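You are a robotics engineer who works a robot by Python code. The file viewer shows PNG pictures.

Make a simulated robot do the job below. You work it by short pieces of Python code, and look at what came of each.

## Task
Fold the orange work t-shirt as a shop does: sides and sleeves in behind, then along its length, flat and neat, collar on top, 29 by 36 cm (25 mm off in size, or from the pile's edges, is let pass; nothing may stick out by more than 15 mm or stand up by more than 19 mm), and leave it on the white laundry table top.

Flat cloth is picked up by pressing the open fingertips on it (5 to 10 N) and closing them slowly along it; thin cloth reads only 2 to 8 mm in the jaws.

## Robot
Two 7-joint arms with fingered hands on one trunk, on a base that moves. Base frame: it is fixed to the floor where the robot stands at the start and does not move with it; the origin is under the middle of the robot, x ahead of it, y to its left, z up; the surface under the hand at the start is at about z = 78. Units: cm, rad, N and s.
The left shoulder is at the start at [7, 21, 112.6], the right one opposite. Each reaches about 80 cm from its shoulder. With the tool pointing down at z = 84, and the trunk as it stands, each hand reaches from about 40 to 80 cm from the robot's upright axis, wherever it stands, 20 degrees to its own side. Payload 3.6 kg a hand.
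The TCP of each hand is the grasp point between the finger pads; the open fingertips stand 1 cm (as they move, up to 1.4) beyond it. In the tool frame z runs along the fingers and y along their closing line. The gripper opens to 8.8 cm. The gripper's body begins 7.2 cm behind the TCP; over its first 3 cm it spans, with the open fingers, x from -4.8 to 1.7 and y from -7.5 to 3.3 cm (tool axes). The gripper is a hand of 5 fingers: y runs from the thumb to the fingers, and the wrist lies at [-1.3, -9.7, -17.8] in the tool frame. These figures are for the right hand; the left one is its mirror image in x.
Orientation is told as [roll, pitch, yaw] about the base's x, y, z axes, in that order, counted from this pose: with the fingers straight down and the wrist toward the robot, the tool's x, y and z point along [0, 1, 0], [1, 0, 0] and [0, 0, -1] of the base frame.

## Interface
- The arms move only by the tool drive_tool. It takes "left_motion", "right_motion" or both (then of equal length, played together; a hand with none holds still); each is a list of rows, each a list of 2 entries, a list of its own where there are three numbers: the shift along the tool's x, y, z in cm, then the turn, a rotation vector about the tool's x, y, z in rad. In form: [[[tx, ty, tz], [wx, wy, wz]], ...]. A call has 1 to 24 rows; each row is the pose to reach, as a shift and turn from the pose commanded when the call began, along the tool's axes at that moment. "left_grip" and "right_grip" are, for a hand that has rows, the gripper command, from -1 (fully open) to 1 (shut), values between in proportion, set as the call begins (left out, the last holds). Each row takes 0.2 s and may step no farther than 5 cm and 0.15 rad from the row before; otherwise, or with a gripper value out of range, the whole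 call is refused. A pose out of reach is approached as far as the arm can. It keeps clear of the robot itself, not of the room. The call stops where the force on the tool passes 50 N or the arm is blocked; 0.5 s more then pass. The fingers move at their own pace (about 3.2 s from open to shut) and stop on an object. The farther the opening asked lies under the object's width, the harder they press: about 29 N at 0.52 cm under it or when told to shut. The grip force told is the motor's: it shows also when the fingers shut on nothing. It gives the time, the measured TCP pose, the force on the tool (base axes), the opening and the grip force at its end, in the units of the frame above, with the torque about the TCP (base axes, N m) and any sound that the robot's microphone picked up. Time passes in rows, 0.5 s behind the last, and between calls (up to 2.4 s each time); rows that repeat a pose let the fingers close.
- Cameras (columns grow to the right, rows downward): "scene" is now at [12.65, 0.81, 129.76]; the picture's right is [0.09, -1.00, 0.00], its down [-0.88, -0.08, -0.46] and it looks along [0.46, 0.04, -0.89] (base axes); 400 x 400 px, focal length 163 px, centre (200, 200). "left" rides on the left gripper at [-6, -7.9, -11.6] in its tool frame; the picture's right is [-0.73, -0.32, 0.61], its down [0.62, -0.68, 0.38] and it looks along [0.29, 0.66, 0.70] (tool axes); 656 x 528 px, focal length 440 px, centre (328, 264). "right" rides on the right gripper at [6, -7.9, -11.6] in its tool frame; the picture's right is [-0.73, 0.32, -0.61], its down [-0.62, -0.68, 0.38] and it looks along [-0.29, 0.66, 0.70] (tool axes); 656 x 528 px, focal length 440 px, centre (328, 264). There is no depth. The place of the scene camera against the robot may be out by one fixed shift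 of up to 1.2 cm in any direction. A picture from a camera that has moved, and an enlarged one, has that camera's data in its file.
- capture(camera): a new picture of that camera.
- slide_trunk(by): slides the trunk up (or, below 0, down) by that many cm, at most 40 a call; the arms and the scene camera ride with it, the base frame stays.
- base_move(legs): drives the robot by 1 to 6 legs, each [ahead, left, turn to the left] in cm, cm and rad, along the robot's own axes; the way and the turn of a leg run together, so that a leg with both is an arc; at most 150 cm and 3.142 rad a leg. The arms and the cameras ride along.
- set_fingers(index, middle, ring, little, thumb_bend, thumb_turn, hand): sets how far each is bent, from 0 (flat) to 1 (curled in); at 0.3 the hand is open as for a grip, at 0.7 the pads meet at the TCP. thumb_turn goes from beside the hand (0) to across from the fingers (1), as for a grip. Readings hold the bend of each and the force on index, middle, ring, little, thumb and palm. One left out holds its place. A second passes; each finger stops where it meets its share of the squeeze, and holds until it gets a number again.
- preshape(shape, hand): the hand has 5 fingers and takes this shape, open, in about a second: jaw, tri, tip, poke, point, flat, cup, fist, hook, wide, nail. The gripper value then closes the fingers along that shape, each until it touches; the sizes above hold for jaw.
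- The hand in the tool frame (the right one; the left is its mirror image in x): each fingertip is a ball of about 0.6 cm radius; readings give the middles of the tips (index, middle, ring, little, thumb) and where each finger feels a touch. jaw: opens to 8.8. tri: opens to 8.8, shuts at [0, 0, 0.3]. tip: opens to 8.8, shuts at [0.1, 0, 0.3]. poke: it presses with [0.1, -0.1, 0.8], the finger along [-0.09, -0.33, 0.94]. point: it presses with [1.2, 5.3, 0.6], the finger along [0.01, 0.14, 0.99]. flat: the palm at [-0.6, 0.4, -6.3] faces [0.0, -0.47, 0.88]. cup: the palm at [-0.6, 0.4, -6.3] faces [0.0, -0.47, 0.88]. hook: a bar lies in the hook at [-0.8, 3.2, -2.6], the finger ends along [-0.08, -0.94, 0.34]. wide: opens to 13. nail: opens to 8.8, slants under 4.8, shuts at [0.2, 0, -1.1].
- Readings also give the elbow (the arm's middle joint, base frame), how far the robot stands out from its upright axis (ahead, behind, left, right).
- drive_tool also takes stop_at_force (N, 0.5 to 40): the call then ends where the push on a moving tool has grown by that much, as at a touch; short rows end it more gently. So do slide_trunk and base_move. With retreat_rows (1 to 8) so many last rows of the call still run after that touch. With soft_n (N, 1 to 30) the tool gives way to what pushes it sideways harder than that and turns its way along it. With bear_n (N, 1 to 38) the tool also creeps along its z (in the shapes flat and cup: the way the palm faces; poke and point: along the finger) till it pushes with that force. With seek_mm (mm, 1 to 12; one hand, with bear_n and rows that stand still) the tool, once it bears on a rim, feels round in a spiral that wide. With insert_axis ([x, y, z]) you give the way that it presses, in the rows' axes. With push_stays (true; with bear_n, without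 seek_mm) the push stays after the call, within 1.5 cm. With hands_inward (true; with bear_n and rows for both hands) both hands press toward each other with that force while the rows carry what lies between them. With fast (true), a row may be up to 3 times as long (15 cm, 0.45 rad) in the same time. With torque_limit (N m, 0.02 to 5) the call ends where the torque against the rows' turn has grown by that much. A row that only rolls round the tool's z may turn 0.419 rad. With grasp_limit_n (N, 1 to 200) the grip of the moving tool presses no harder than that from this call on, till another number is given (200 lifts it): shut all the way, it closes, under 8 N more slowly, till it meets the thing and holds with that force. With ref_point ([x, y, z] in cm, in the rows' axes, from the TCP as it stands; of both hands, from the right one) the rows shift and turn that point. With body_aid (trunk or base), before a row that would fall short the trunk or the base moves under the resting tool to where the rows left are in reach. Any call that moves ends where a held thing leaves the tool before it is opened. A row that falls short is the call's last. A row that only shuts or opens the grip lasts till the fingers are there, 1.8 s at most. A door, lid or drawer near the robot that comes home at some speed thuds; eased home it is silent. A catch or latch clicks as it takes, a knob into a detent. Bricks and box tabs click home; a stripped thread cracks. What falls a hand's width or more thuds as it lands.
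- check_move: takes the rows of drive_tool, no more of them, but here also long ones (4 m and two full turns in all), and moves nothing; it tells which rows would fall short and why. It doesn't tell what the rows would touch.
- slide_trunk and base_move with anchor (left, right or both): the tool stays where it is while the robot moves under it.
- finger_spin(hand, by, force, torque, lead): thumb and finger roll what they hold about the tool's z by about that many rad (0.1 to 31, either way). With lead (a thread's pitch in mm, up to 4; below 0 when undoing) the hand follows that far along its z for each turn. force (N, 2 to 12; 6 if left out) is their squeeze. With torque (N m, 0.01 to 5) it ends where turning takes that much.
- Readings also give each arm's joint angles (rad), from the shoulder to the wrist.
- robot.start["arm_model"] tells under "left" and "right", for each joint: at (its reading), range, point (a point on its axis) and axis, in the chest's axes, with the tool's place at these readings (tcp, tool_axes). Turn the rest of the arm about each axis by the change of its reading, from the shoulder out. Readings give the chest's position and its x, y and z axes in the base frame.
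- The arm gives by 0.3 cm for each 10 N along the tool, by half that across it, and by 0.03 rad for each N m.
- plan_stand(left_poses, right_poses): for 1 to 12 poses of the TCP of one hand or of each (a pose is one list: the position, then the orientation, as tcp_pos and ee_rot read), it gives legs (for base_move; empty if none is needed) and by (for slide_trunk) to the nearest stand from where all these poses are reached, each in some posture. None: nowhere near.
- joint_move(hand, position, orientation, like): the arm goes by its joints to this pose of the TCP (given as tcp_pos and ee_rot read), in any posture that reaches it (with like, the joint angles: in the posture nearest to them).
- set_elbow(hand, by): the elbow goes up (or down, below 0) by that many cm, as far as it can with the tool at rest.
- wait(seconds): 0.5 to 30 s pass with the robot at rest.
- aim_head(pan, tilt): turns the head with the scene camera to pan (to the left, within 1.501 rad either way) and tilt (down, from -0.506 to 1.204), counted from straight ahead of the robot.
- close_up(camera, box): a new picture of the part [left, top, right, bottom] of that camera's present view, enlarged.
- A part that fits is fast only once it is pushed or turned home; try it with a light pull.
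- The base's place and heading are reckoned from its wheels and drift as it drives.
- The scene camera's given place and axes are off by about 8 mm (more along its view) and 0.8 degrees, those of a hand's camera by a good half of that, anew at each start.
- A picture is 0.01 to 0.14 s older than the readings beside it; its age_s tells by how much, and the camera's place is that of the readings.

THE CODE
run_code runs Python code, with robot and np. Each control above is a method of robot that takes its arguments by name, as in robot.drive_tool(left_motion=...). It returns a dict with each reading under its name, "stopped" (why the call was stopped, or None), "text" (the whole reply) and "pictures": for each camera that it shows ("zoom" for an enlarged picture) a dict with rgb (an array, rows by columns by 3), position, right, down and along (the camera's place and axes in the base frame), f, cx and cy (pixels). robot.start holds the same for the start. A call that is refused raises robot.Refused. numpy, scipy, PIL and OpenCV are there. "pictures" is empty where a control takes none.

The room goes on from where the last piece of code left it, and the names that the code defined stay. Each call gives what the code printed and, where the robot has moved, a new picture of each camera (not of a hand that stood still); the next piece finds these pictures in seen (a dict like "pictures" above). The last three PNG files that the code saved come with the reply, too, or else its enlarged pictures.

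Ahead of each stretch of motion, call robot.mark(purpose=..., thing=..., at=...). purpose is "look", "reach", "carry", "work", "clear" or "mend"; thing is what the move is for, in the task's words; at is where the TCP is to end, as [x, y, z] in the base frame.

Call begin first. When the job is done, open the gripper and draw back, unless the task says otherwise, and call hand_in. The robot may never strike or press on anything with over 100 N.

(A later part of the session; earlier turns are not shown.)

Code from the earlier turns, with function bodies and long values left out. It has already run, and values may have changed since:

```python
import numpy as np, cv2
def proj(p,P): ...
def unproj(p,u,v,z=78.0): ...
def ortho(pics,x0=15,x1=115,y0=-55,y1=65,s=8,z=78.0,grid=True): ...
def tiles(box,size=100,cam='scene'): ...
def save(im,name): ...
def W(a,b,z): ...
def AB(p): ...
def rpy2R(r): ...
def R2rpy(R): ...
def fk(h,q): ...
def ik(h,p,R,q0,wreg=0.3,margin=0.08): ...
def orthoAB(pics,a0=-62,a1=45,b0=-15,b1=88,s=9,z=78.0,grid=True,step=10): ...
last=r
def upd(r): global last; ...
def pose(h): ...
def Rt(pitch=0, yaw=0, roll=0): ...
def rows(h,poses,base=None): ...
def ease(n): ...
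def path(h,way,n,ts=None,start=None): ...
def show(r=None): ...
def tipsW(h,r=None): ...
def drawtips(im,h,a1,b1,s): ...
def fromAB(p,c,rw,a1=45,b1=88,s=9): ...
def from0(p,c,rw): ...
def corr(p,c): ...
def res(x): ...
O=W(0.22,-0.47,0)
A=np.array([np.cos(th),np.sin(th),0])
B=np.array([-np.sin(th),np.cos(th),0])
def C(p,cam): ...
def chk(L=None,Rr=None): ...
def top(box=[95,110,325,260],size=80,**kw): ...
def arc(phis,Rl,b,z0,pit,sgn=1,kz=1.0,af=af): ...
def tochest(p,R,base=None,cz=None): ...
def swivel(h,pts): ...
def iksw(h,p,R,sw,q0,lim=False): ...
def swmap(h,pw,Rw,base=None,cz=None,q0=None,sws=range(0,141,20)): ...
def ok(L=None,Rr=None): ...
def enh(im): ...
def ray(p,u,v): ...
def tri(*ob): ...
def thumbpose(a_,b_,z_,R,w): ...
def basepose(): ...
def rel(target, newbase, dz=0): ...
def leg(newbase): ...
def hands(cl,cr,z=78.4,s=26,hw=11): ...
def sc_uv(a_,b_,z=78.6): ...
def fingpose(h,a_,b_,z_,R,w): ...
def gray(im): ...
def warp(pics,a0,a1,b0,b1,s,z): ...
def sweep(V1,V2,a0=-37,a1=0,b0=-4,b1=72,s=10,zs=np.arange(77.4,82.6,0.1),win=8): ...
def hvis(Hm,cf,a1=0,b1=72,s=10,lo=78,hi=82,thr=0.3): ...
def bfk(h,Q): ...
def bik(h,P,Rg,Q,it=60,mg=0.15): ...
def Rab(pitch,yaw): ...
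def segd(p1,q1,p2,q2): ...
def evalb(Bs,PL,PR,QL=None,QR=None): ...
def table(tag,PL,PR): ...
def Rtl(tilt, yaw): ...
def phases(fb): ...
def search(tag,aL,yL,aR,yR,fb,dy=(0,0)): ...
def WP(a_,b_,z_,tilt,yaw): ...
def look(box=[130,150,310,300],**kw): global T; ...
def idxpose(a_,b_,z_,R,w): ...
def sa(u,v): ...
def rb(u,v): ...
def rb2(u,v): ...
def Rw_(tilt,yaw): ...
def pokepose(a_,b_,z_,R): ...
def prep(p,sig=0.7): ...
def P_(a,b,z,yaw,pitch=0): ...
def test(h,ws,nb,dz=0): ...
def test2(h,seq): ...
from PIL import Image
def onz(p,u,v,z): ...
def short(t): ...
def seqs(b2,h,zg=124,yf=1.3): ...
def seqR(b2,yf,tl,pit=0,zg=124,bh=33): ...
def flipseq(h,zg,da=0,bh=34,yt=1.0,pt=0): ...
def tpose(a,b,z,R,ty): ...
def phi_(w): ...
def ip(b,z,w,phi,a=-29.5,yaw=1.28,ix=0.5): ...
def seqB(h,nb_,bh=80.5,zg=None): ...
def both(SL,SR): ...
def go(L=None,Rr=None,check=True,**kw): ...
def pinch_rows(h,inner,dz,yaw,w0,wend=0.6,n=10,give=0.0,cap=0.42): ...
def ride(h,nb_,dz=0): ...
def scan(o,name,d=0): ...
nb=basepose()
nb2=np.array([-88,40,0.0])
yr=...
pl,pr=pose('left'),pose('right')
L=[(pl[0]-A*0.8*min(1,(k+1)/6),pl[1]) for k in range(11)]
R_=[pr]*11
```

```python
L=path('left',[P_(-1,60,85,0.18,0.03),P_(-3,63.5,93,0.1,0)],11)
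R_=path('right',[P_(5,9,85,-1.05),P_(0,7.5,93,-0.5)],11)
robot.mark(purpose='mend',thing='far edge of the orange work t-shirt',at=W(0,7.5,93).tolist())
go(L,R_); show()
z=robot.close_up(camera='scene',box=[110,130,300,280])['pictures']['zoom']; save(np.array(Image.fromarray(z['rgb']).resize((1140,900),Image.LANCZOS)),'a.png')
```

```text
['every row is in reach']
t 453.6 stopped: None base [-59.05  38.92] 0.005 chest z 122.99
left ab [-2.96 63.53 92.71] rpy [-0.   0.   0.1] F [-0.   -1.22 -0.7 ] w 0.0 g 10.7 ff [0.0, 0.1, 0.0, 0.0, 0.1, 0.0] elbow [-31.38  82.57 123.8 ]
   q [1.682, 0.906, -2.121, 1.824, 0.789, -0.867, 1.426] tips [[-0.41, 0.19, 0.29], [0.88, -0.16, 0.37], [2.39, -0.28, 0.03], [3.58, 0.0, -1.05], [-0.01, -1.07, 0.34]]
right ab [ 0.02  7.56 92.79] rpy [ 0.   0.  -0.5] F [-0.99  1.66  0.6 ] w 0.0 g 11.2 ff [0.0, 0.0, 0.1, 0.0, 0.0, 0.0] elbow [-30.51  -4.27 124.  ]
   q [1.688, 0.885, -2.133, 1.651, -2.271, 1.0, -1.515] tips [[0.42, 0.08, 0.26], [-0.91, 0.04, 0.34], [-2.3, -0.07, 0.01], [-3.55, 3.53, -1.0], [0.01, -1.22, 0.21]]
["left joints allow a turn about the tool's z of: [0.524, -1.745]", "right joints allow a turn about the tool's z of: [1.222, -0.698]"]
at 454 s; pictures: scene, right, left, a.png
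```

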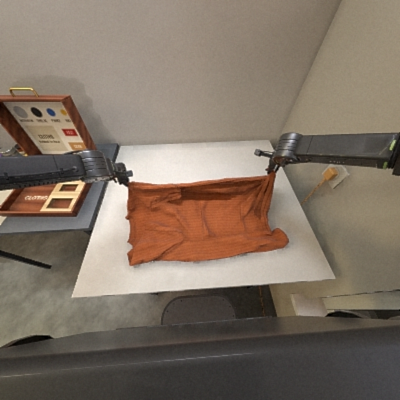

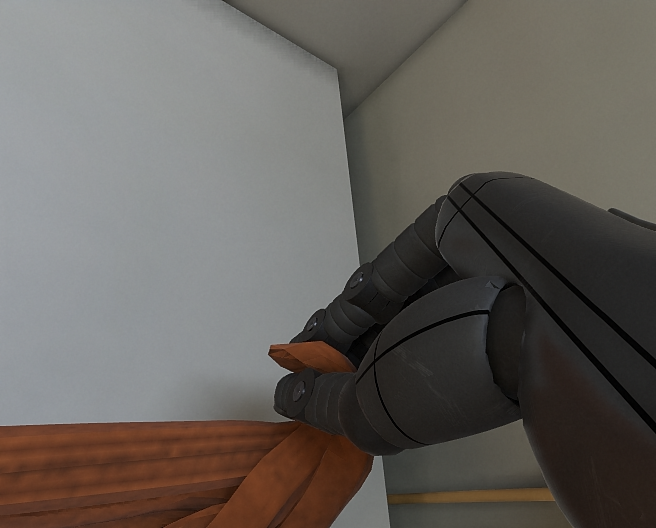

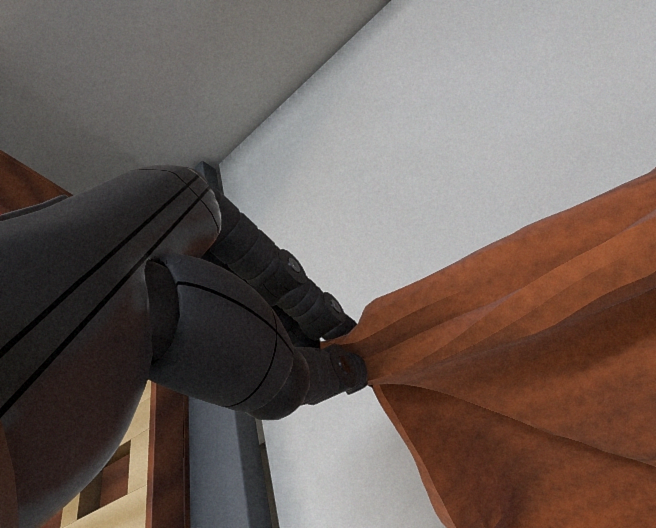

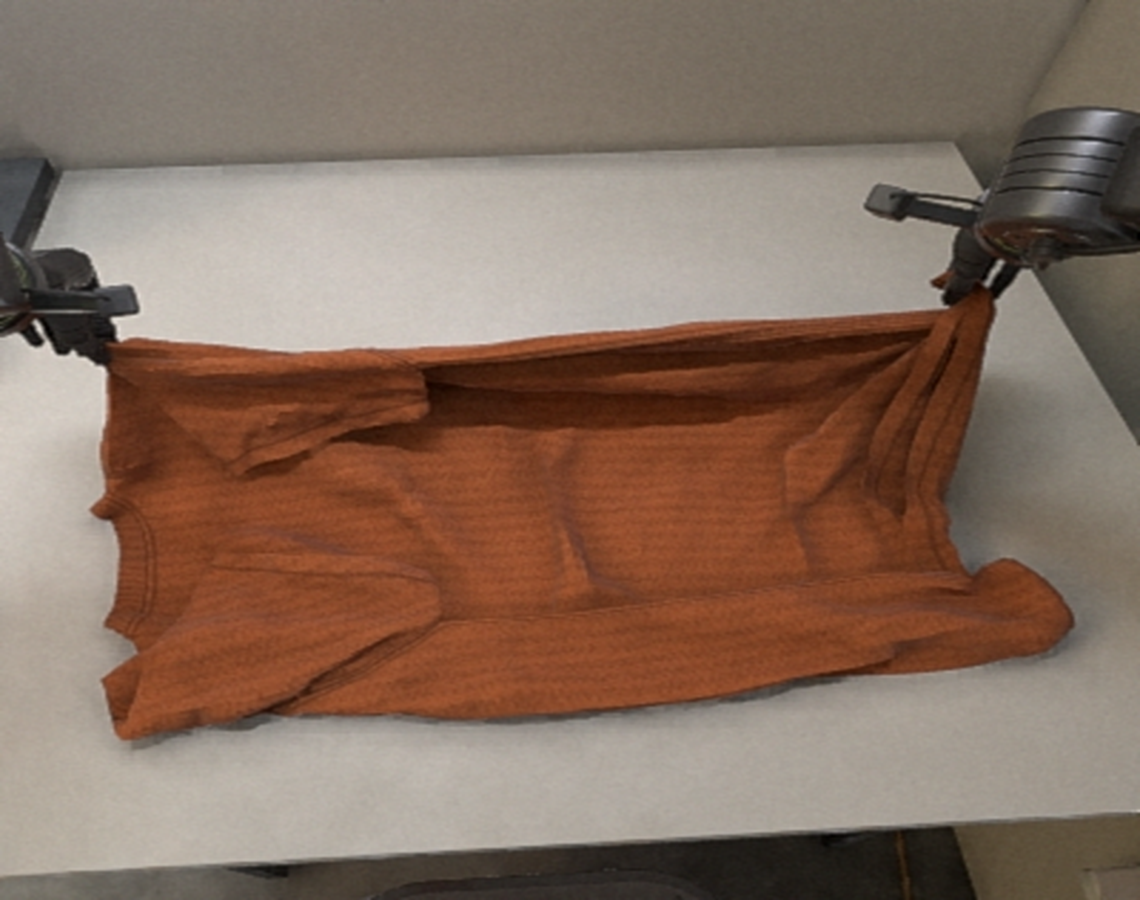

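```python
nb2=np.array([-92,39,0.0])
L=path('left',[P_(-9,63.7,99,0.05,-0.03),P_(-16,63.7,102,0.0,-0.05)],10)
R_=path('right',[P_(-7.5,7.5,99,-0.2,-0.03),P_(-16,7.5,102,0.0,-0.05)],10)
robot.mark(purpose='mend',thing='the orange work t-shirt',at=W(-49,7.5,119).tolist())
go(L,R_); show()
upd(robot.slide_trunk(by=17)); show()
z=robot.close_up(camera='scene',box=[80,130,320,320])['pictures']['zoom']; save(np.array(Image.fromarray(z['rgb']).resize((1140,900),Image.LANCZOS)),'a.png')
```

```text
['every row is in reach']
STOPPED: stopped in row 8 (right hand): the arm was blocked; the commanded pose is now the measured one
t 455.4 stopped: stopped in row 8 (right hand): the arm was blocked; the commanded pose is now the measured one base [-59.06  38.92] 0.005 chest z 122.67
left ab [-9.21 63.64 99.15] rpy [ 0.   -0.03  0.05] F [ 0.23 -1.38 -0.8 ] w 0.0 g 11.1 ff [0.0, 0.0, 0.0, 0.0, 0.1, 0.0] elbow [-36.89  86.41 125.7 ]
   q [1.862, 1.117, -2.121, 2.166, 0.812, -1.019, 1.374] tips [[-0.41, 0.19, 0.29], [0.91, -0.25, 0.21], [2.39, -0.28, 0.03], [3.58, 0.0, -1.05], [-0.01, -1.07, 0.34]]
right ab [-7.9   7.57 99.11] rpy [-0.   -0.04 -0.2 ] F [-0.97  2.17  0.7 ] w 0.0 g 10.9 ff [0.0, 0.1, 0.1, 0.0, 0.1, 0.0] elbow [-39.54 -10.33 125.1 ]
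   q [1.89, 1.234, -2.149, 2.084, -2.313, 1.005, -1.813] tips [[0.42, 0.08, 0.26], [-1.0, -0.03, 0.43], [-2.3, -0.07, 0.01], [-3.55, 3.53, -1.0], [0.14, -1.19, 0.33]]
["left joints allow a turn about the tool's z of: [0.698, -1.745]", "right joints allow a turn about the tool's z of: [1.396, -0.698]", 'the right forearm leant on something, up to 19 N', 'stops so far: 1', 'stopped in row 8 (right hand): the arm was blocked; the commanded pose is now the measured one']
Traceback (most recent call last):
  File "code204", line 5, in <module>
    go(L,R_); show()
    ~~^^^^^^
  File "code165", line 8, in go
    if 'stop_at_force' not in kw: show(); raise RuntimeError('stopped')
                                          ^^^^^^^^^^^^^^^^^^^^^^^^^^^^^
RuntimeError: stopped
at 455 s; pictures: scene, right, left
```

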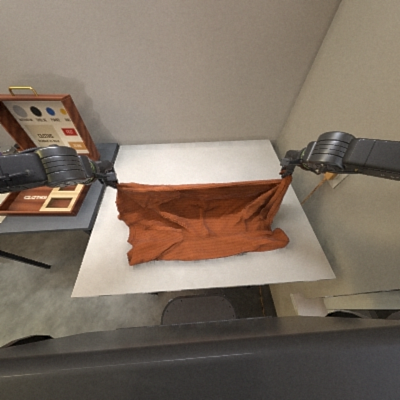

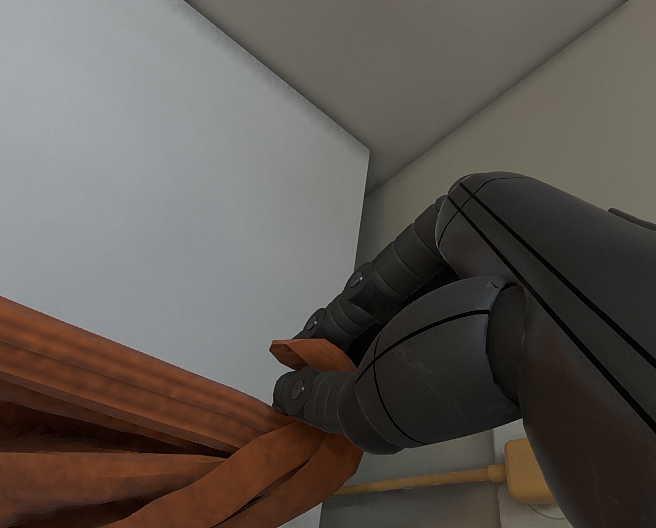

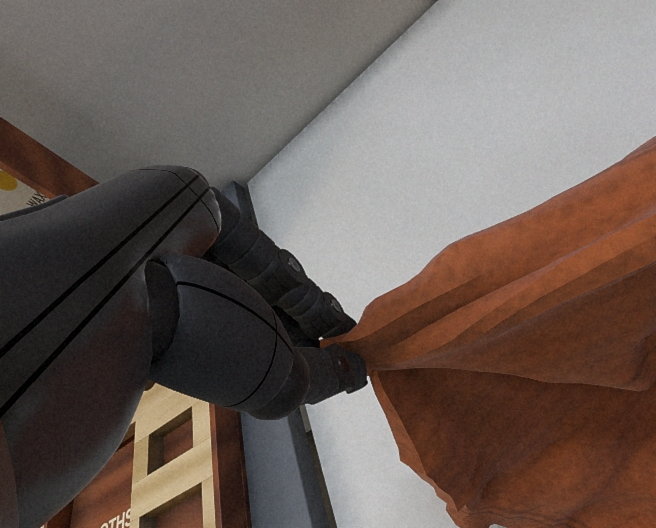

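```python
nb=np.array([-59,47,0.0])
robot.mark(purpose='mend',thing='the orange work t-shirt',at=ride('right',nb)[0].tolist())
upd(robot.base_move(legs=[leg(nb)])); show()
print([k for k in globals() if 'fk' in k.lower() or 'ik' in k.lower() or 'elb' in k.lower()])
```

```text
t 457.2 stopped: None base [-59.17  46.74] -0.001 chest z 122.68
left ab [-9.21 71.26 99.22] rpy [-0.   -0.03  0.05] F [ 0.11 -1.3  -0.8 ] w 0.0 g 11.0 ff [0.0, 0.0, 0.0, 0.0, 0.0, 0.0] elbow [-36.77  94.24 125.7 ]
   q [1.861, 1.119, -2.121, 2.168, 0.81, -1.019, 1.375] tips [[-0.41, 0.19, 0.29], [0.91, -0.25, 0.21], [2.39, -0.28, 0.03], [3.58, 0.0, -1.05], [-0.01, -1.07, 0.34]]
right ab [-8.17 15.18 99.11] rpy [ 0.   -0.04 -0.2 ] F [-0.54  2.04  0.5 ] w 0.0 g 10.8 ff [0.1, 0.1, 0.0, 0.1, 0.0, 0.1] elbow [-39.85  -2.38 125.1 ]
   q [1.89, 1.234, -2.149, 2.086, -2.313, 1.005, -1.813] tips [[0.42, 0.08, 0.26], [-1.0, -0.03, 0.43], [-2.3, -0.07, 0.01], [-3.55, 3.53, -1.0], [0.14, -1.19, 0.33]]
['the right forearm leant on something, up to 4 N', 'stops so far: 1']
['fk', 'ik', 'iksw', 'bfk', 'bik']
at 457 s; pictures: scene, right, left
```

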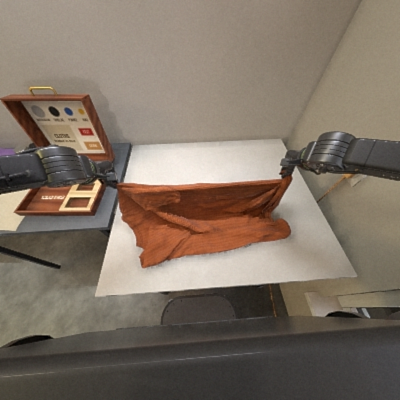

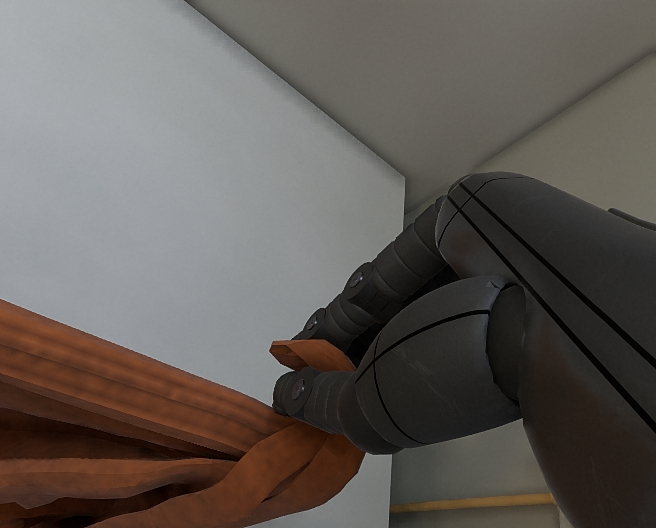

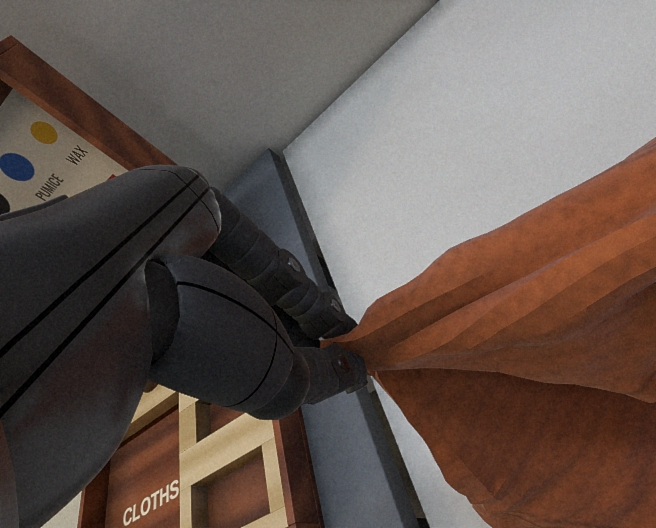

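```python
robot.mark(purpose='look',thing='the wall and floor behind on the right',at=pose('right')[0].tolist())
upd(robot.aim_head(pan=-1.5,tilt=0.6))
pR=robot.capture(camera='scene')['pictures']['scene']
save(np.array(Image.fromarray(pR['rgb']).resize((1000,1000),Image.LANCZOS)),'s.png')
print(AB(pR['position']),pR['along'])
```

```text
[-53.01  36.07 144.33] [-0.08 -0.82 -0.57]
at 459 s; pictures: scene, s.png
```

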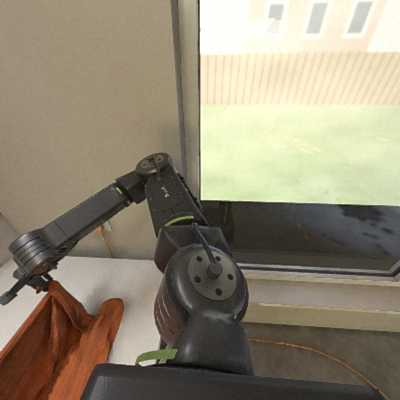

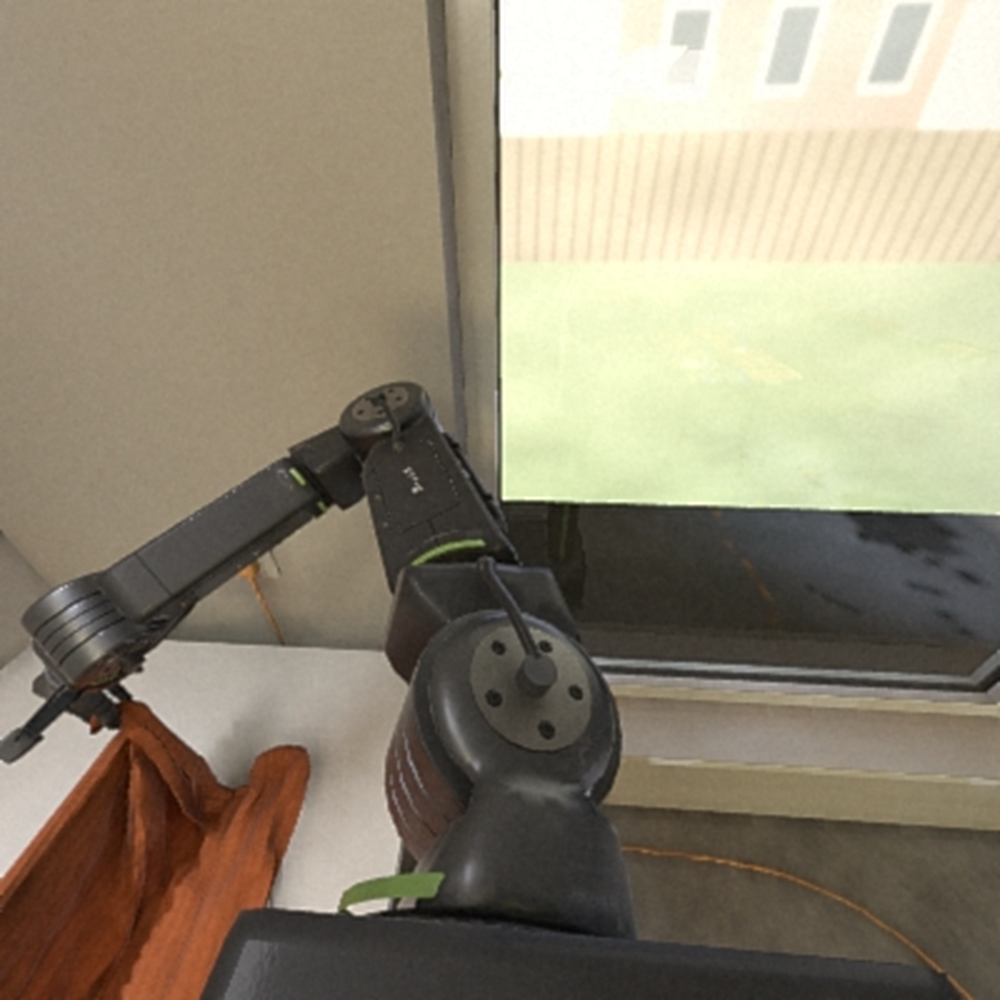

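```python
pc=C(pR,'scene')
for u,v in ((620,850),(750,868),(860,912),(940,970),(975,998)):
    print(onz(pc,u*0.4,v*0.4,0.3))
print('wall foot',onz(pc,620*.4,805*.4,0),onz(pc,998*.4,832*.4,0))
print(last['stands out'])
z=robot.close_up(camera='scene',box=[280,300,400,400])['pictures']['zoom']; save(z['rgb'],'a.png')
```

```text
[-83.48  -5.46   0.3 ]
[-117.67   -3.86    0.3 ]
[-141.52    3.07    0.3 ]
[-153.62   11.92    0.3 ]
[-158.     15.77    0.3 ]
wall foot [-85.43 -16.26   0.  ] [-191.66  -16.56    0.  ]
[54.0, 27.0, 55.0, 56.0]
at 459 s; pictures: a.png
```

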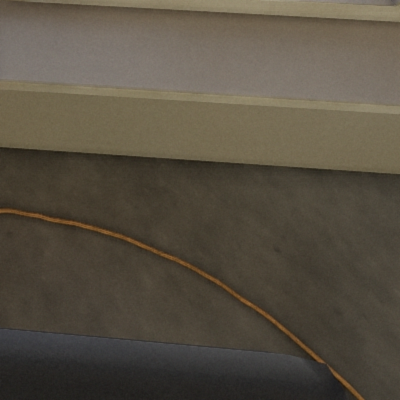

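```python
upd(robot.aim_head(pan=-0.052,tilt=0.979))
L=path('left',[P_(-16,71.3,102,0.0,-0.05)],6)
R_=path('right',[P_(-16,15.2,102,0.0,-0.05)],6)
robot.mark(purpose='mend',thing='the orange work t-shirt',at=W(-49,15.2,119).tolist())
go(L,R_); show()
upd(robot.slide_trunk(by=17)); show()
nb=np.array([-92,47,0.0])
upd(robot.base_move(legs=[leg(nb)])); show()
z=robot.close_up(camera='scene',box=[60,120,340,340])['pictures']['zoom']; save(np.array(Image.fromarray(z['rgb']).resize((1140,900),Image.LANCZOS)),'a.png')
```

```text
['every row is in reach']
t 462.9 stopped: None base [-59.17  46.74] -0.001 chest z 122.68
left ab [-16.    71.27 101.98] rpy [-0.   -0.04  0.  ] F [ 0.43 -1.35 -0.9 ] w 0.0 g 10.9 ff [0.0, 0.0, 0.0, 0.1, 0.1, 0.0] elbow [-42.06  96.81 124.8 ]
   q [1.922, 1.316, -2.089, 2.438, 0.812, -1.138, 1.325] tips [[-0.41, 0.19, 0.29], [0.91, -0.25, 0.21], [2.39, -0.28, 0.03], [3.58, 0.0, -1.05], [-0.01, -1.07, 0.34]]
right ab [-15.95  15.22 101.99] rpy [ 0.   -0.05 -0.  ] F [-0.71  1.81 -0.1 ] w 0.0 g 11.3 ff [0.1, 0.0, 0.0, 0.0, 0.0, 0.1] elbow [-48.96  -4.91 122.4 ]
   q [1.967, 1.559, -2.101, 2.361, -2.239, 1.026, -2.142] tips [[0.42, 0.08, 0.26], [-1.0, -0.03, 0.43], [-2.3, -0.07, 0.01], [-3.55, 3.53, -1.0], [0.12, -1.07, 0.31]]
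["left joints allow a turn about the tool's z of: [2.793, -1.745]", "right joints allow a turn about the tool's z of: [0.524, -0.524]", 'stops so far: 1']
t 465.7 stopped: None base [-59.17  46.74] -0.001 chest z 139.66
left ab [-15.96  71.24 118.94] rpy [-0.   -0.04  0.  ] F [ 0.08 -1.1  -1.2 ] w 0.0 g 11.1 ff [0.1, 0.0, 0.0, 0.0, 0.0, 0.0] elbow [-42.06  96.81 142.1 ]
   q [1.948, 1.311, -2.119, 2.438, 0.812, -1.133, 1.332] tips [[-0.41, 0.19, 0.29], [0.91, -0.25, 0.21], [2.39, -0.28, 0.03], [3.58, 0.0, -1.05], [-0.01, -1.07, 0.34]]
right ab [-15.99  15.27 118.9 ] rpy [ 0.   -0.05 -0.  ] F [-0.59  1.73 -0.4 ] w 0.0 g 11.0 ff [0.0, 0.0, 0.0, 0.0, 0.0, 0.0] elbow [-48.96  -4.91 139.4 ]
   q [2.009, 1.559, -2.147, 2.365, -2.243, 1.025, -2.138] tips [[0.42, 0.08, 0.26], [-1.0, -0.03, 0.43], [-2.3, -0.07, 0.01], [-3.55, 3.53, -1.0], [0.12, -1.07, 0.31]]
['stops so far: 1']
t 468.7 stopped: None base [-91.66  47.22] -0.004 chest z 139.66
left ab [-48.42  71.26 118.95] rpy [-0.   -0.05  0.  ] F [-0.   -1.22 -0.8 ] w 0.0 g 10.9 ff [0.0, 0.1, 0.0, 0.0, 0.1, 0.0] elbow [-74.61  96.86 142.  ]
   q [1.948, 1.312, -2.117, 2.44, 0.808, -1.133, 1.333] tips [[-0.41, 0.19, 0.29], [0.91, -0.25, 0.21], [2.39, -0.28, 0.03], [3.58, 0.0, -1.05], [-0.01, -1.07, 0.34]]
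right ab [-48.44  15.29 118.93] rpy [ 0.   -0.05 -0.  ] F [-0.71  1.81  0.  ] w 0.0 g 10.7 ff [0.1, 0.1, 0.1, 0.0, 0.1, 0.1] elbow [-81.51  -4.85 139.5 ]
   q [2.011, 1.557, -2.147, 2.363, -2.239, 1.026, -2.14] tips [[0.42, 0.08, 0.26], [-1.0, -0.03, 0.43], [-2.3, -0.07, 0.01], [-3.55, 3.53, -1.0], [0.12, -1.07, 0.31]]
['stops so far: 1']
at 469 s; pictures: scene, right, left, a.png
```

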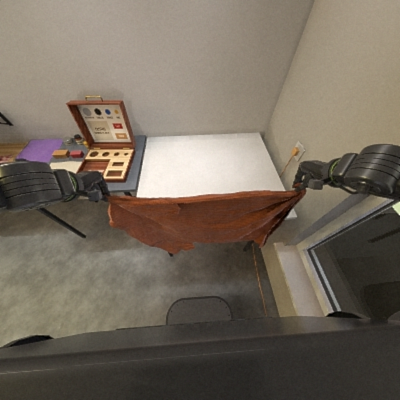

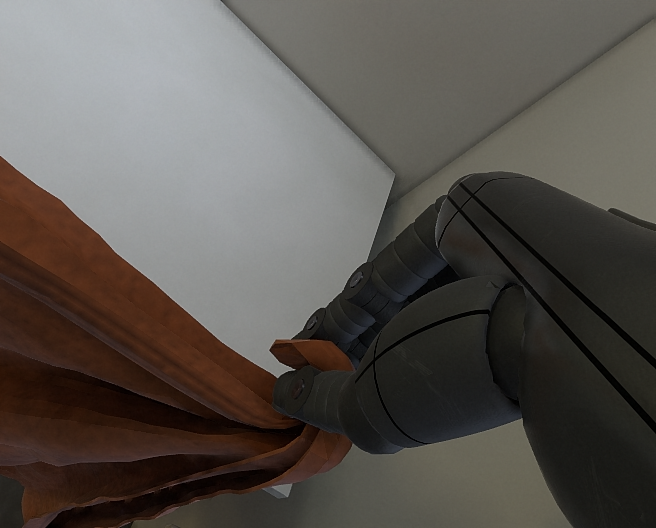

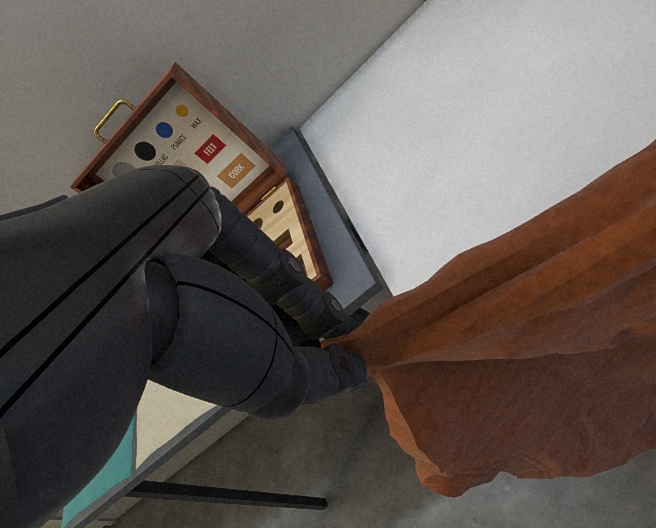

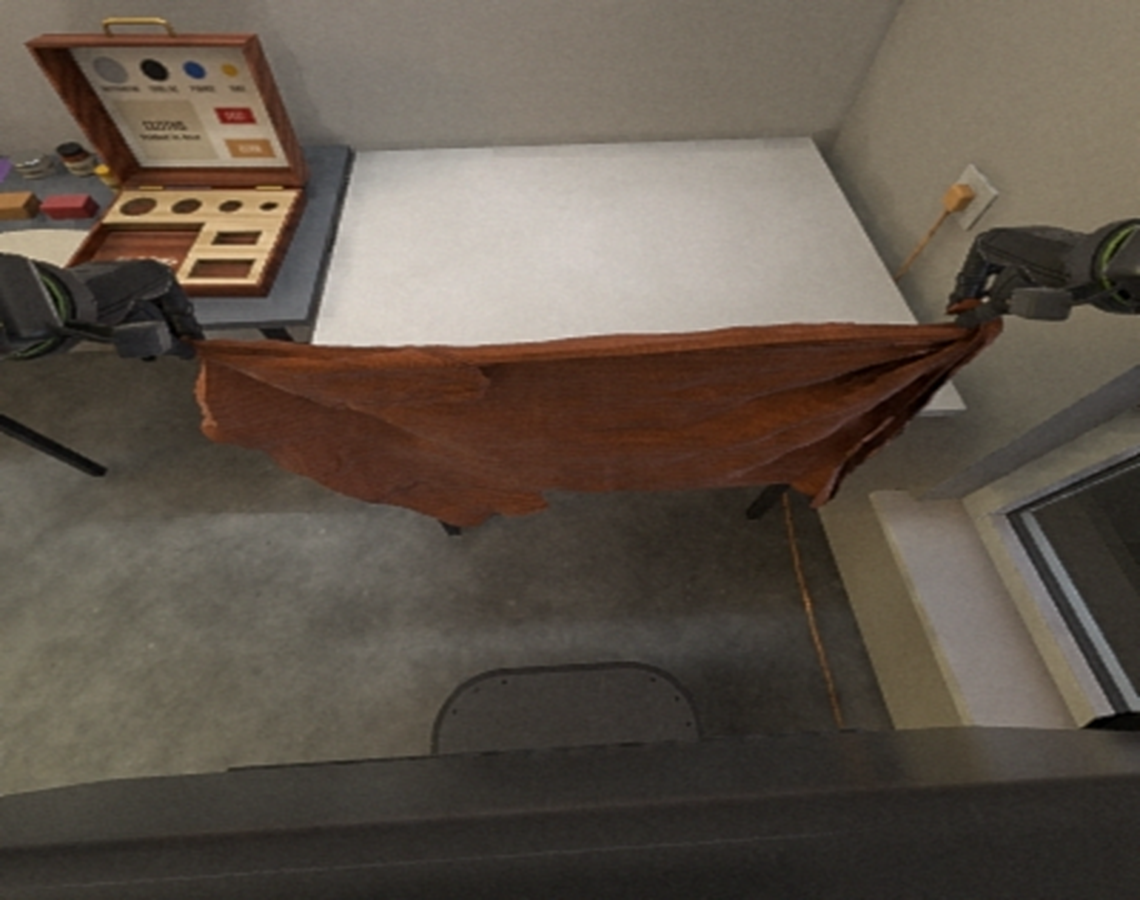

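```python
def orthoV(pics,a,b0,b1,z0,z1,s=12):
    H=int((z1-z0)*s);Wd=int((b1-b0)*s)
    zz=z1-(np.arange(H)+.5)/s; bb=b1-(np.arange(Wd)+.5)/s
    X,Y=np.meshgrid(zz,bb,indexing='ij')
    P=O+a*A+Y[...,None]*B+X[...,None]*np.array([0,0,1.])
    out=np.zeros((H,Wd,3),np.uint8)
    for p in pics:
        uv,zc=proj(p,P); h,w=p['rgb'].shape[:2]
        m=(zc>0)&(uv[...,0]>1)&(uv[...,0]<w-2)&(uv[...,1]>1)&(uv[...,1]<h-2)
        im=cv2.remap(np.ascontiguousarray(p['rgb']),(uv[...,0]-.5).astype(np.float32),(uv[...,1]-.5).astype(np.float32),cv2.INTER_LINEAR)
        out[m]=im[m]
    out=np.clip(out*1.7,0,255).astype(np.uint8)
    for x in range(int(z0),int(z1),10): cv2.putText(out,'-%d'%x,(0,int((z1-x)*s)+4),0,0.45,(0,255,255),1)
    for y in range(int(b0),int(b1),10): cv2.putText(out,'|%d'%y,(int((b1-y)*s),12),0,0.45,(0,255,255),1)
    return out
T=top([100,180,315,265],67)
save(orthoV(T,-48.4,0,90,50,125),'o.png')
z=robot.close_up(camera='scene',box=[235,180,315,260])['pictures']['zoom']; z2=robot.close_up(camera='right',box=[0,300,400,528])['pictures']['zoom']
save(np.array(Image.fromarray(np.clip(z['rgb']*1.8,0,255).astype(np.uint8)).resize((900,900),Image.LANCZOS)),'a.png'); save(np.array(Image.fromarray(np.clip(z2['rgb']*1.8,0,255).astype(np.uint8)).resize((1200,684),Image.LANCZOS)),'b.png')
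```

```text
at 472 s; pictures: o.png, a.png, b.png
```

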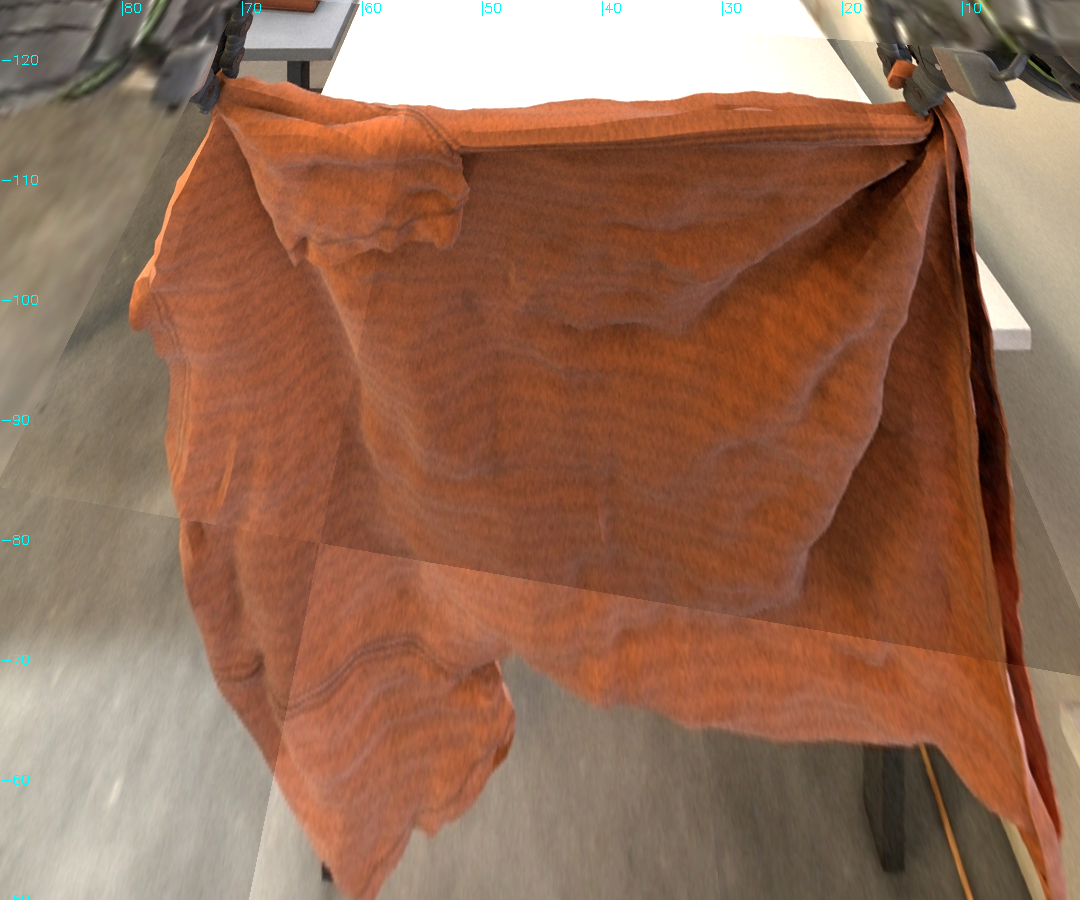

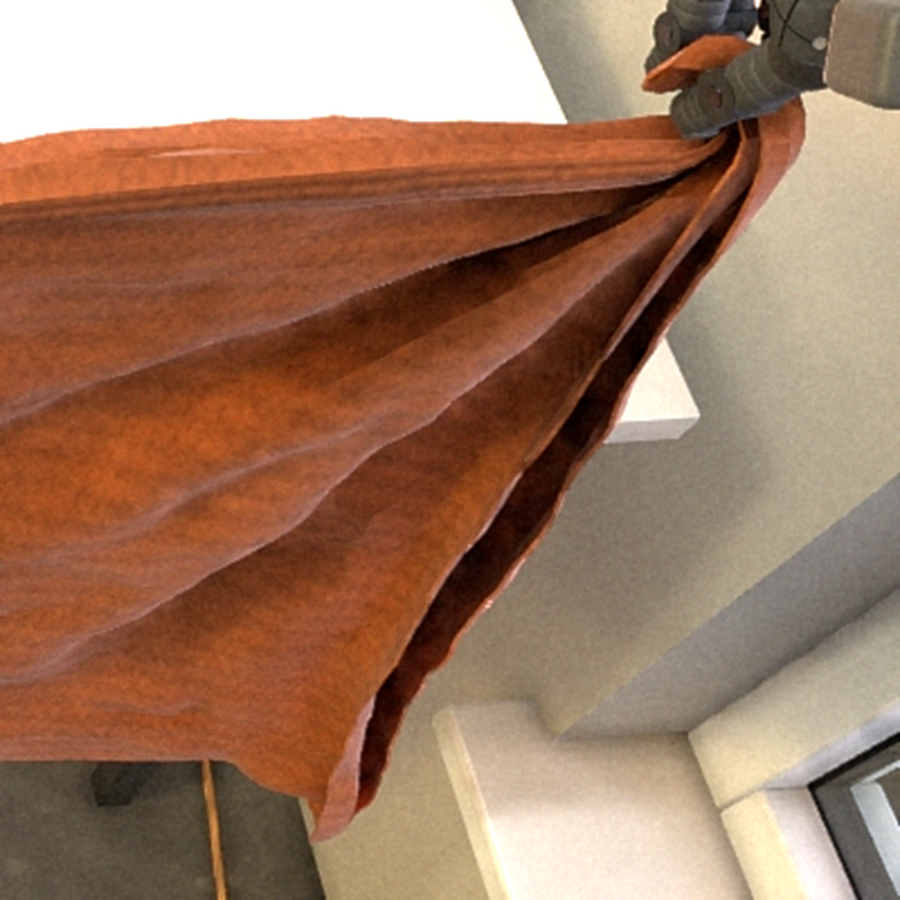

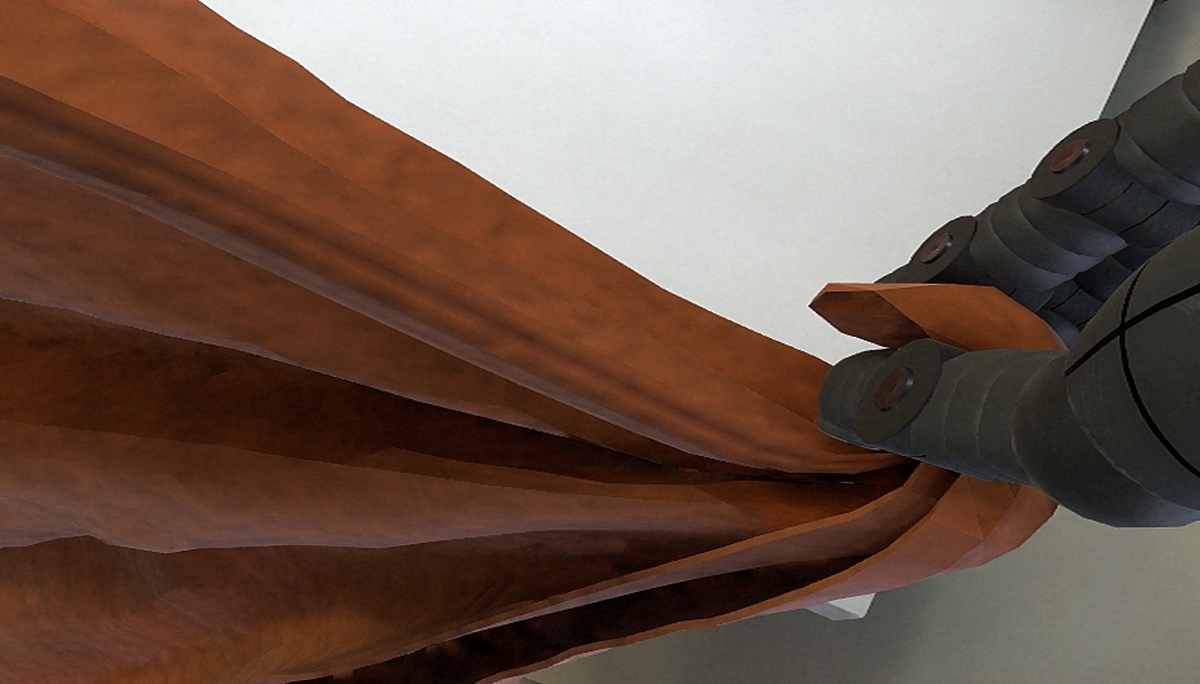

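```python
nb=basepose(); nb3=np.array([-57.5,41.5,0.0])
for yr,pit in ((0.25,-0.25),(0.0,-0.25),(0.4,-0.15)):
    SR=[(P_(-38,14.5,91,yr/2,pit/2),nb,-27),(P_(-28,14,88,yr,pit),nb,-27),(P_(12,8.5,85,yr,pit),nb3,-27),(P_(17,8.5,82,yr,pit),nb3,-27),(P_(20,8.5,81.5,yr,pit-0.05),nb3,-27)]
    print(yr,pit,short(test2('right',SR)))
SL=[(P_(-38,71.3,91,0,-0.1),nb,-27),(P_(-28,71.3,88,0,-0.25),nb,-27),(P_(12,65.8,85,0,-0.25),nb3,-27),(P_(17,65.8,82,0,-0.3),nb3,-27),(P_(19,65.8,81.5,0,-0.3),nb3,-27)]
print(short(test2('left',SL)))
```

```text
0.25 -0.25  row 4, 5 (row 4: joint 7 at its end (1 is at the shoulder); short by 5.1 cm and 0.
0.0 -0.25 OK
0.4 -0.15  row 2, 3, 4, 5 (row 2: joint 7 at its end (1 is at the shoulder); short by 1.4 cm and 0.
OK
at 472 s; pictures: scene
```

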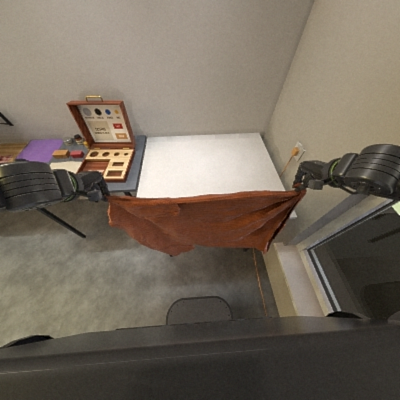

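```python
robot.mark(purpose='mend',thing='the orange work t-shirt',at=W(-28,10.5,88).tolist())
upd(robot.slide_trunk(by=-27)); show()
L=path('left',[P_(-42,68.6,91.5,0,-0.12),P_(-28,68,88,0,-0.25)],13)
R_=path('right',[P_(-42,11.4,91.5,0,-0.12),P_(-28,10.5,88,0,-0.25)],13)
go(L,R_); show()
z=robot.close_up(camera='scene',box=[70,130,330,330])['pictures']['zoom']; save(np.array(Image.fromarray(z['rgb']).resize((1170,900),Image.LANCZOS)),'a.png')
```

```text
t 475.5 stopped: None base [-91.66  47.22] -0.004 chest z 112.63
left ab [-48.51  71.23  92.09] rpy [-0.   -0.05  0.  ] F [ 0.38 -1.05 -0.7 ] w 0.0 g 11.5 ff [0.1, 0.1, 0.0, 0.0, 0.0, 0.0] elbow [-74.61  96.86 115.  ]
   q [1.948, 1.311, -2.112, 2.44, 0.812, -1.136, 1.332] tips [[-0.41, 0.19, 0.29], [0.91, -0.25, 0.21], [2.39, -0.28, 0.03], [3.58, 0.0, -1.05], [-0.01, -1.07, 0.34]]
right ab [-48.56  15.34  92.03] rpy [ 0.   -0.05 -0.  ] F [-1.04  1.96 -0.2 ] w 0.0 g 11.0 ff [0.0, 0.1, 0.0, 0.1, 0.0, 0.0] elbow [-81.51  -4.85 112.4 ]
   q [1.997, 1.557, -2.129, 2.365, -2.238, 1.028, -2.14] tips [[0.42, 0.08, 0.26], [-1.0, -0.03, 0.43], [-2.3, -0.07, 0.01], [-3.55, 3.53, -1.0], [0.12, -1.07, 0.31]]
['stops so far: 1']
['every row is in reach']
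t 478.6 stopped: None base [-91.66  47.22] -0.004 chest z 112.49
left ab [-28.1   67.81  87.91] rpy [-0.   -0.25 -0.  ] F [-0.79 -2.56 -0.6 ] w 0.0 g 11.0 ff [0.1, 0.0, 0.0, 0.0, 0.0, 0.0] elbow [-61.5  88.1 114. ]
   q [1.693, 0.805, -2.047, 1.714, 0.597, -0.794, 1.485] tips [[-0.41, 0.19, 0.29], [0.91, -0.25, 0.21], [2.39, -0.28, 0.03], [3.58, 0.0, -1.05], [-0.01, -1.07, 0.34]]
right ab [-28.03  10.47  87.97] rpy [-0.   -0.25  0.  ] F [-0.74  3.22  0.7 ] w 0.0 g 11.4 ff [0.0, 0.1, 0.0, 0.0, 0.0, 0.1] elbow [-67.65   0.19 114.1 ]
   q [1.754, 1.061, -2.135, 1.557, -2.318, 0.471, -2.059] tips [[0.42, 0.08, 0.26], [-1.0, -0.03, 0.43], [-2.3, -0.07, 0.01], [-3.55, 3.53, -1.0], [0.12, -1.07, 0.31]]
["left joints allow a turn about the tool's z of: [0.524, -1.92]", "right joints allow a turn about the tool's z of: [2.094, -0.175]", 'stops so far: 1']
at 479 s; pictures: scene, right, left, a.png
```

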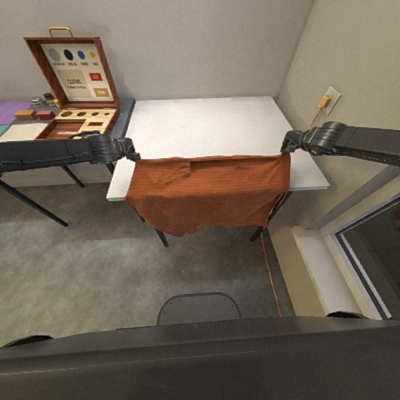

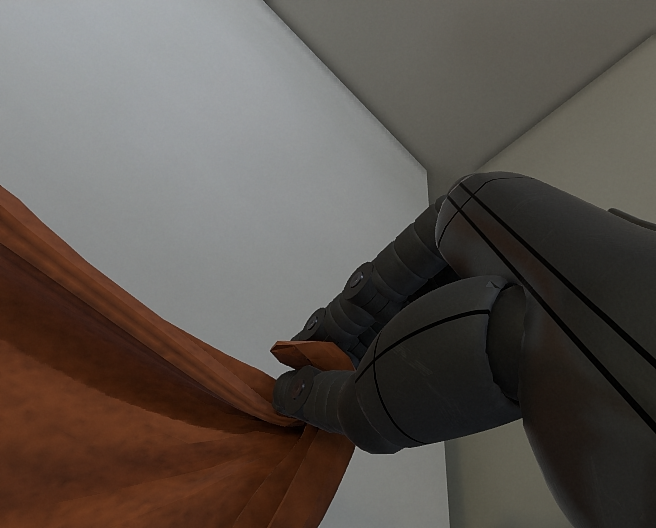

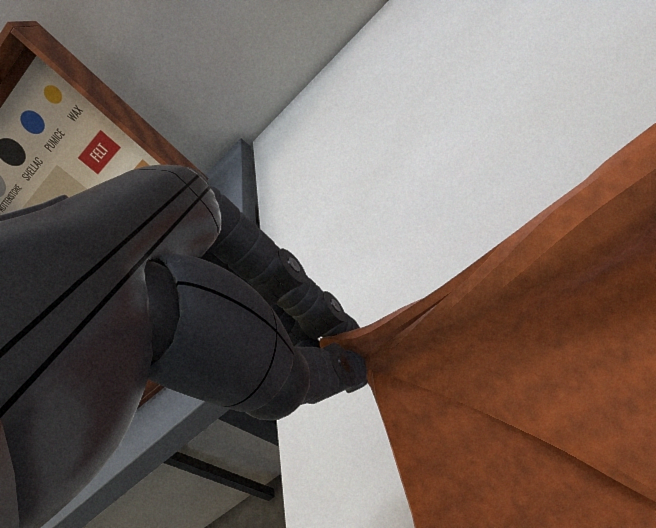

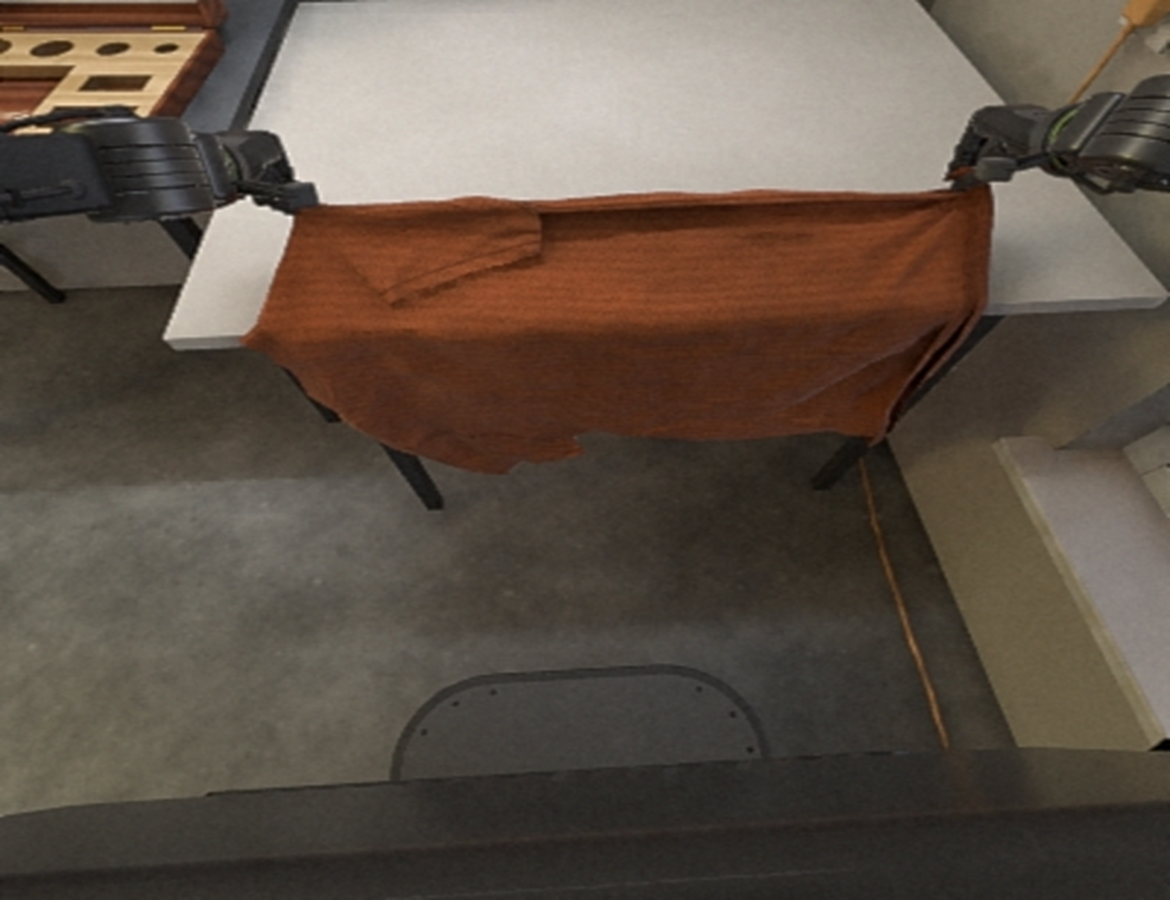

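```python
z=robot.close_up(camera='scene',box=[240,150,310,235])['pictures']['zoom']
save(np.array(Image.fromarray(np.clip(z['rgb']*1.5,0,255).astype(np.uint8)).resize((840,1020),Image.LANCZOS)),'a.png')
```

```text
at 480 s; pictures: a.png
```

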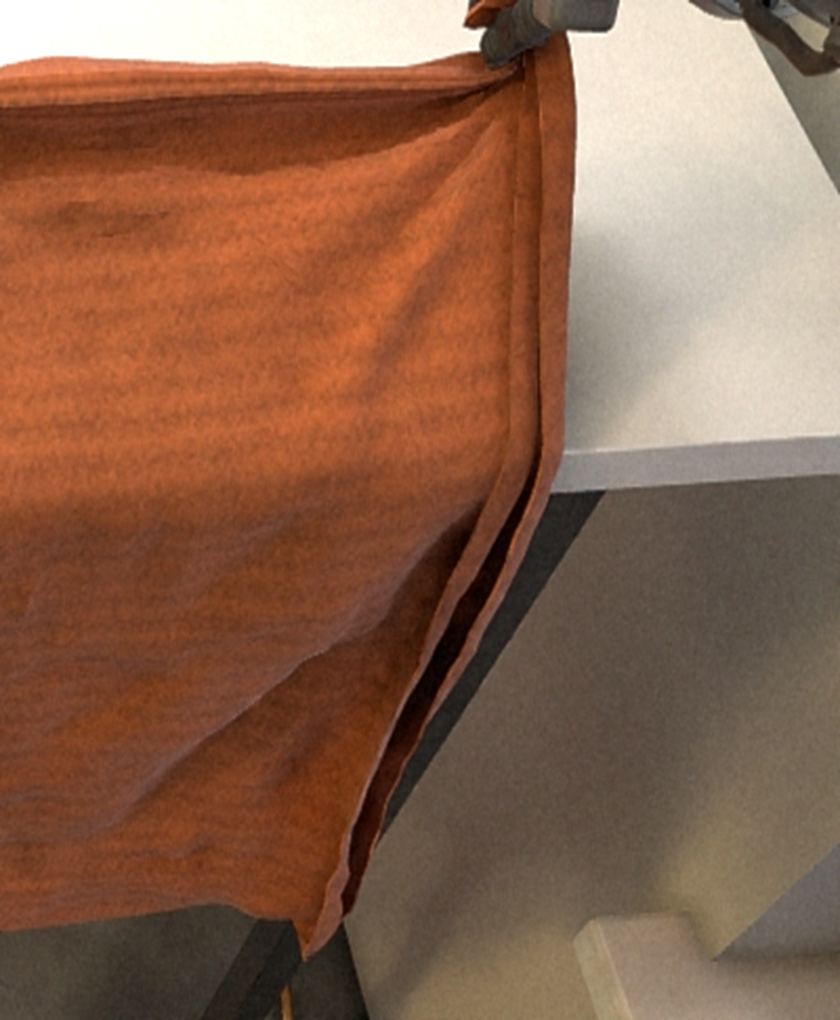

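```python
nb3=np.array([-57.5,44.5,0.0])
SR=[(P_(6,8,88,0,-0.25),nb3,0),(P_(14,8,84,0,-0.27),nb3,0),(P_(20,8,81.5,-0.05,-0.3),nb3,0),(P_(21.5,8,81.5,-0.1,-0.33),nb3,0)]
print(short(test2('right',SR)))
robot.mark(purpose='mend',thing='the orange work t-shirt',at=ride('right',nb3)[0].tolist())
upd(robot.base_move(legs=[leg(nb3)])); show()
look([60,100,330,330],a0=-45,a1=25,b0=-8,b1=82,s=12,z=78.6)
```

```text
row 3, 4 (row 3: joint 7 at its end (1 is at the shoulder); short by 1.2 cm and 0.
t 482.8 stopped: None base [-57.5   44.14] -0.002 chest z 112.49
left ab [ 6.24 65.81 87.84] rpy [-0.   -0.25  0.  ] F [-0.76 -2.76 -0.3 ] w 0.0 g 11.3 ff [0.1, 0.0, 0.0, 0.0, 0.0, 0.0] elbow [-27.37  85.87 114.  ]
   q [1.693, 0.806, -2.049, 1.712, 0.595, -0.794, 1.484] tips [[-0.41, 0.19, 0.29], [0.91, -0.25, 0.21], [2.39, -0.28, 0.03], [3.58, 0.0, -1.05], [-0.01, -1.07, 0.34]]
right ab [ 6.5   8.31 87.89] rpy [-0.   -0.25  0.  ] F [-0.49  2.96  1.  ] w 0.0 g 10.5 ff [0.0, 0.0, 0.1, 0.1, 0.0, 0.0] elbow [-33.11  -2.07 114.1 ]
   q [1.752, 1.059, -2.135, 1.555, -2.318, 0.469, -2.059] tips [[0.42, 0.08, 0.26], [-1.0, -0.03, 0.43], [-2.3, -0.07, 0.01], [-3.55, 3.53, -1.0], [0.12, -1.07, 0.31]]
['stops so far: 1']
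at 483 s; pictures: scene, right, left, o.png
```

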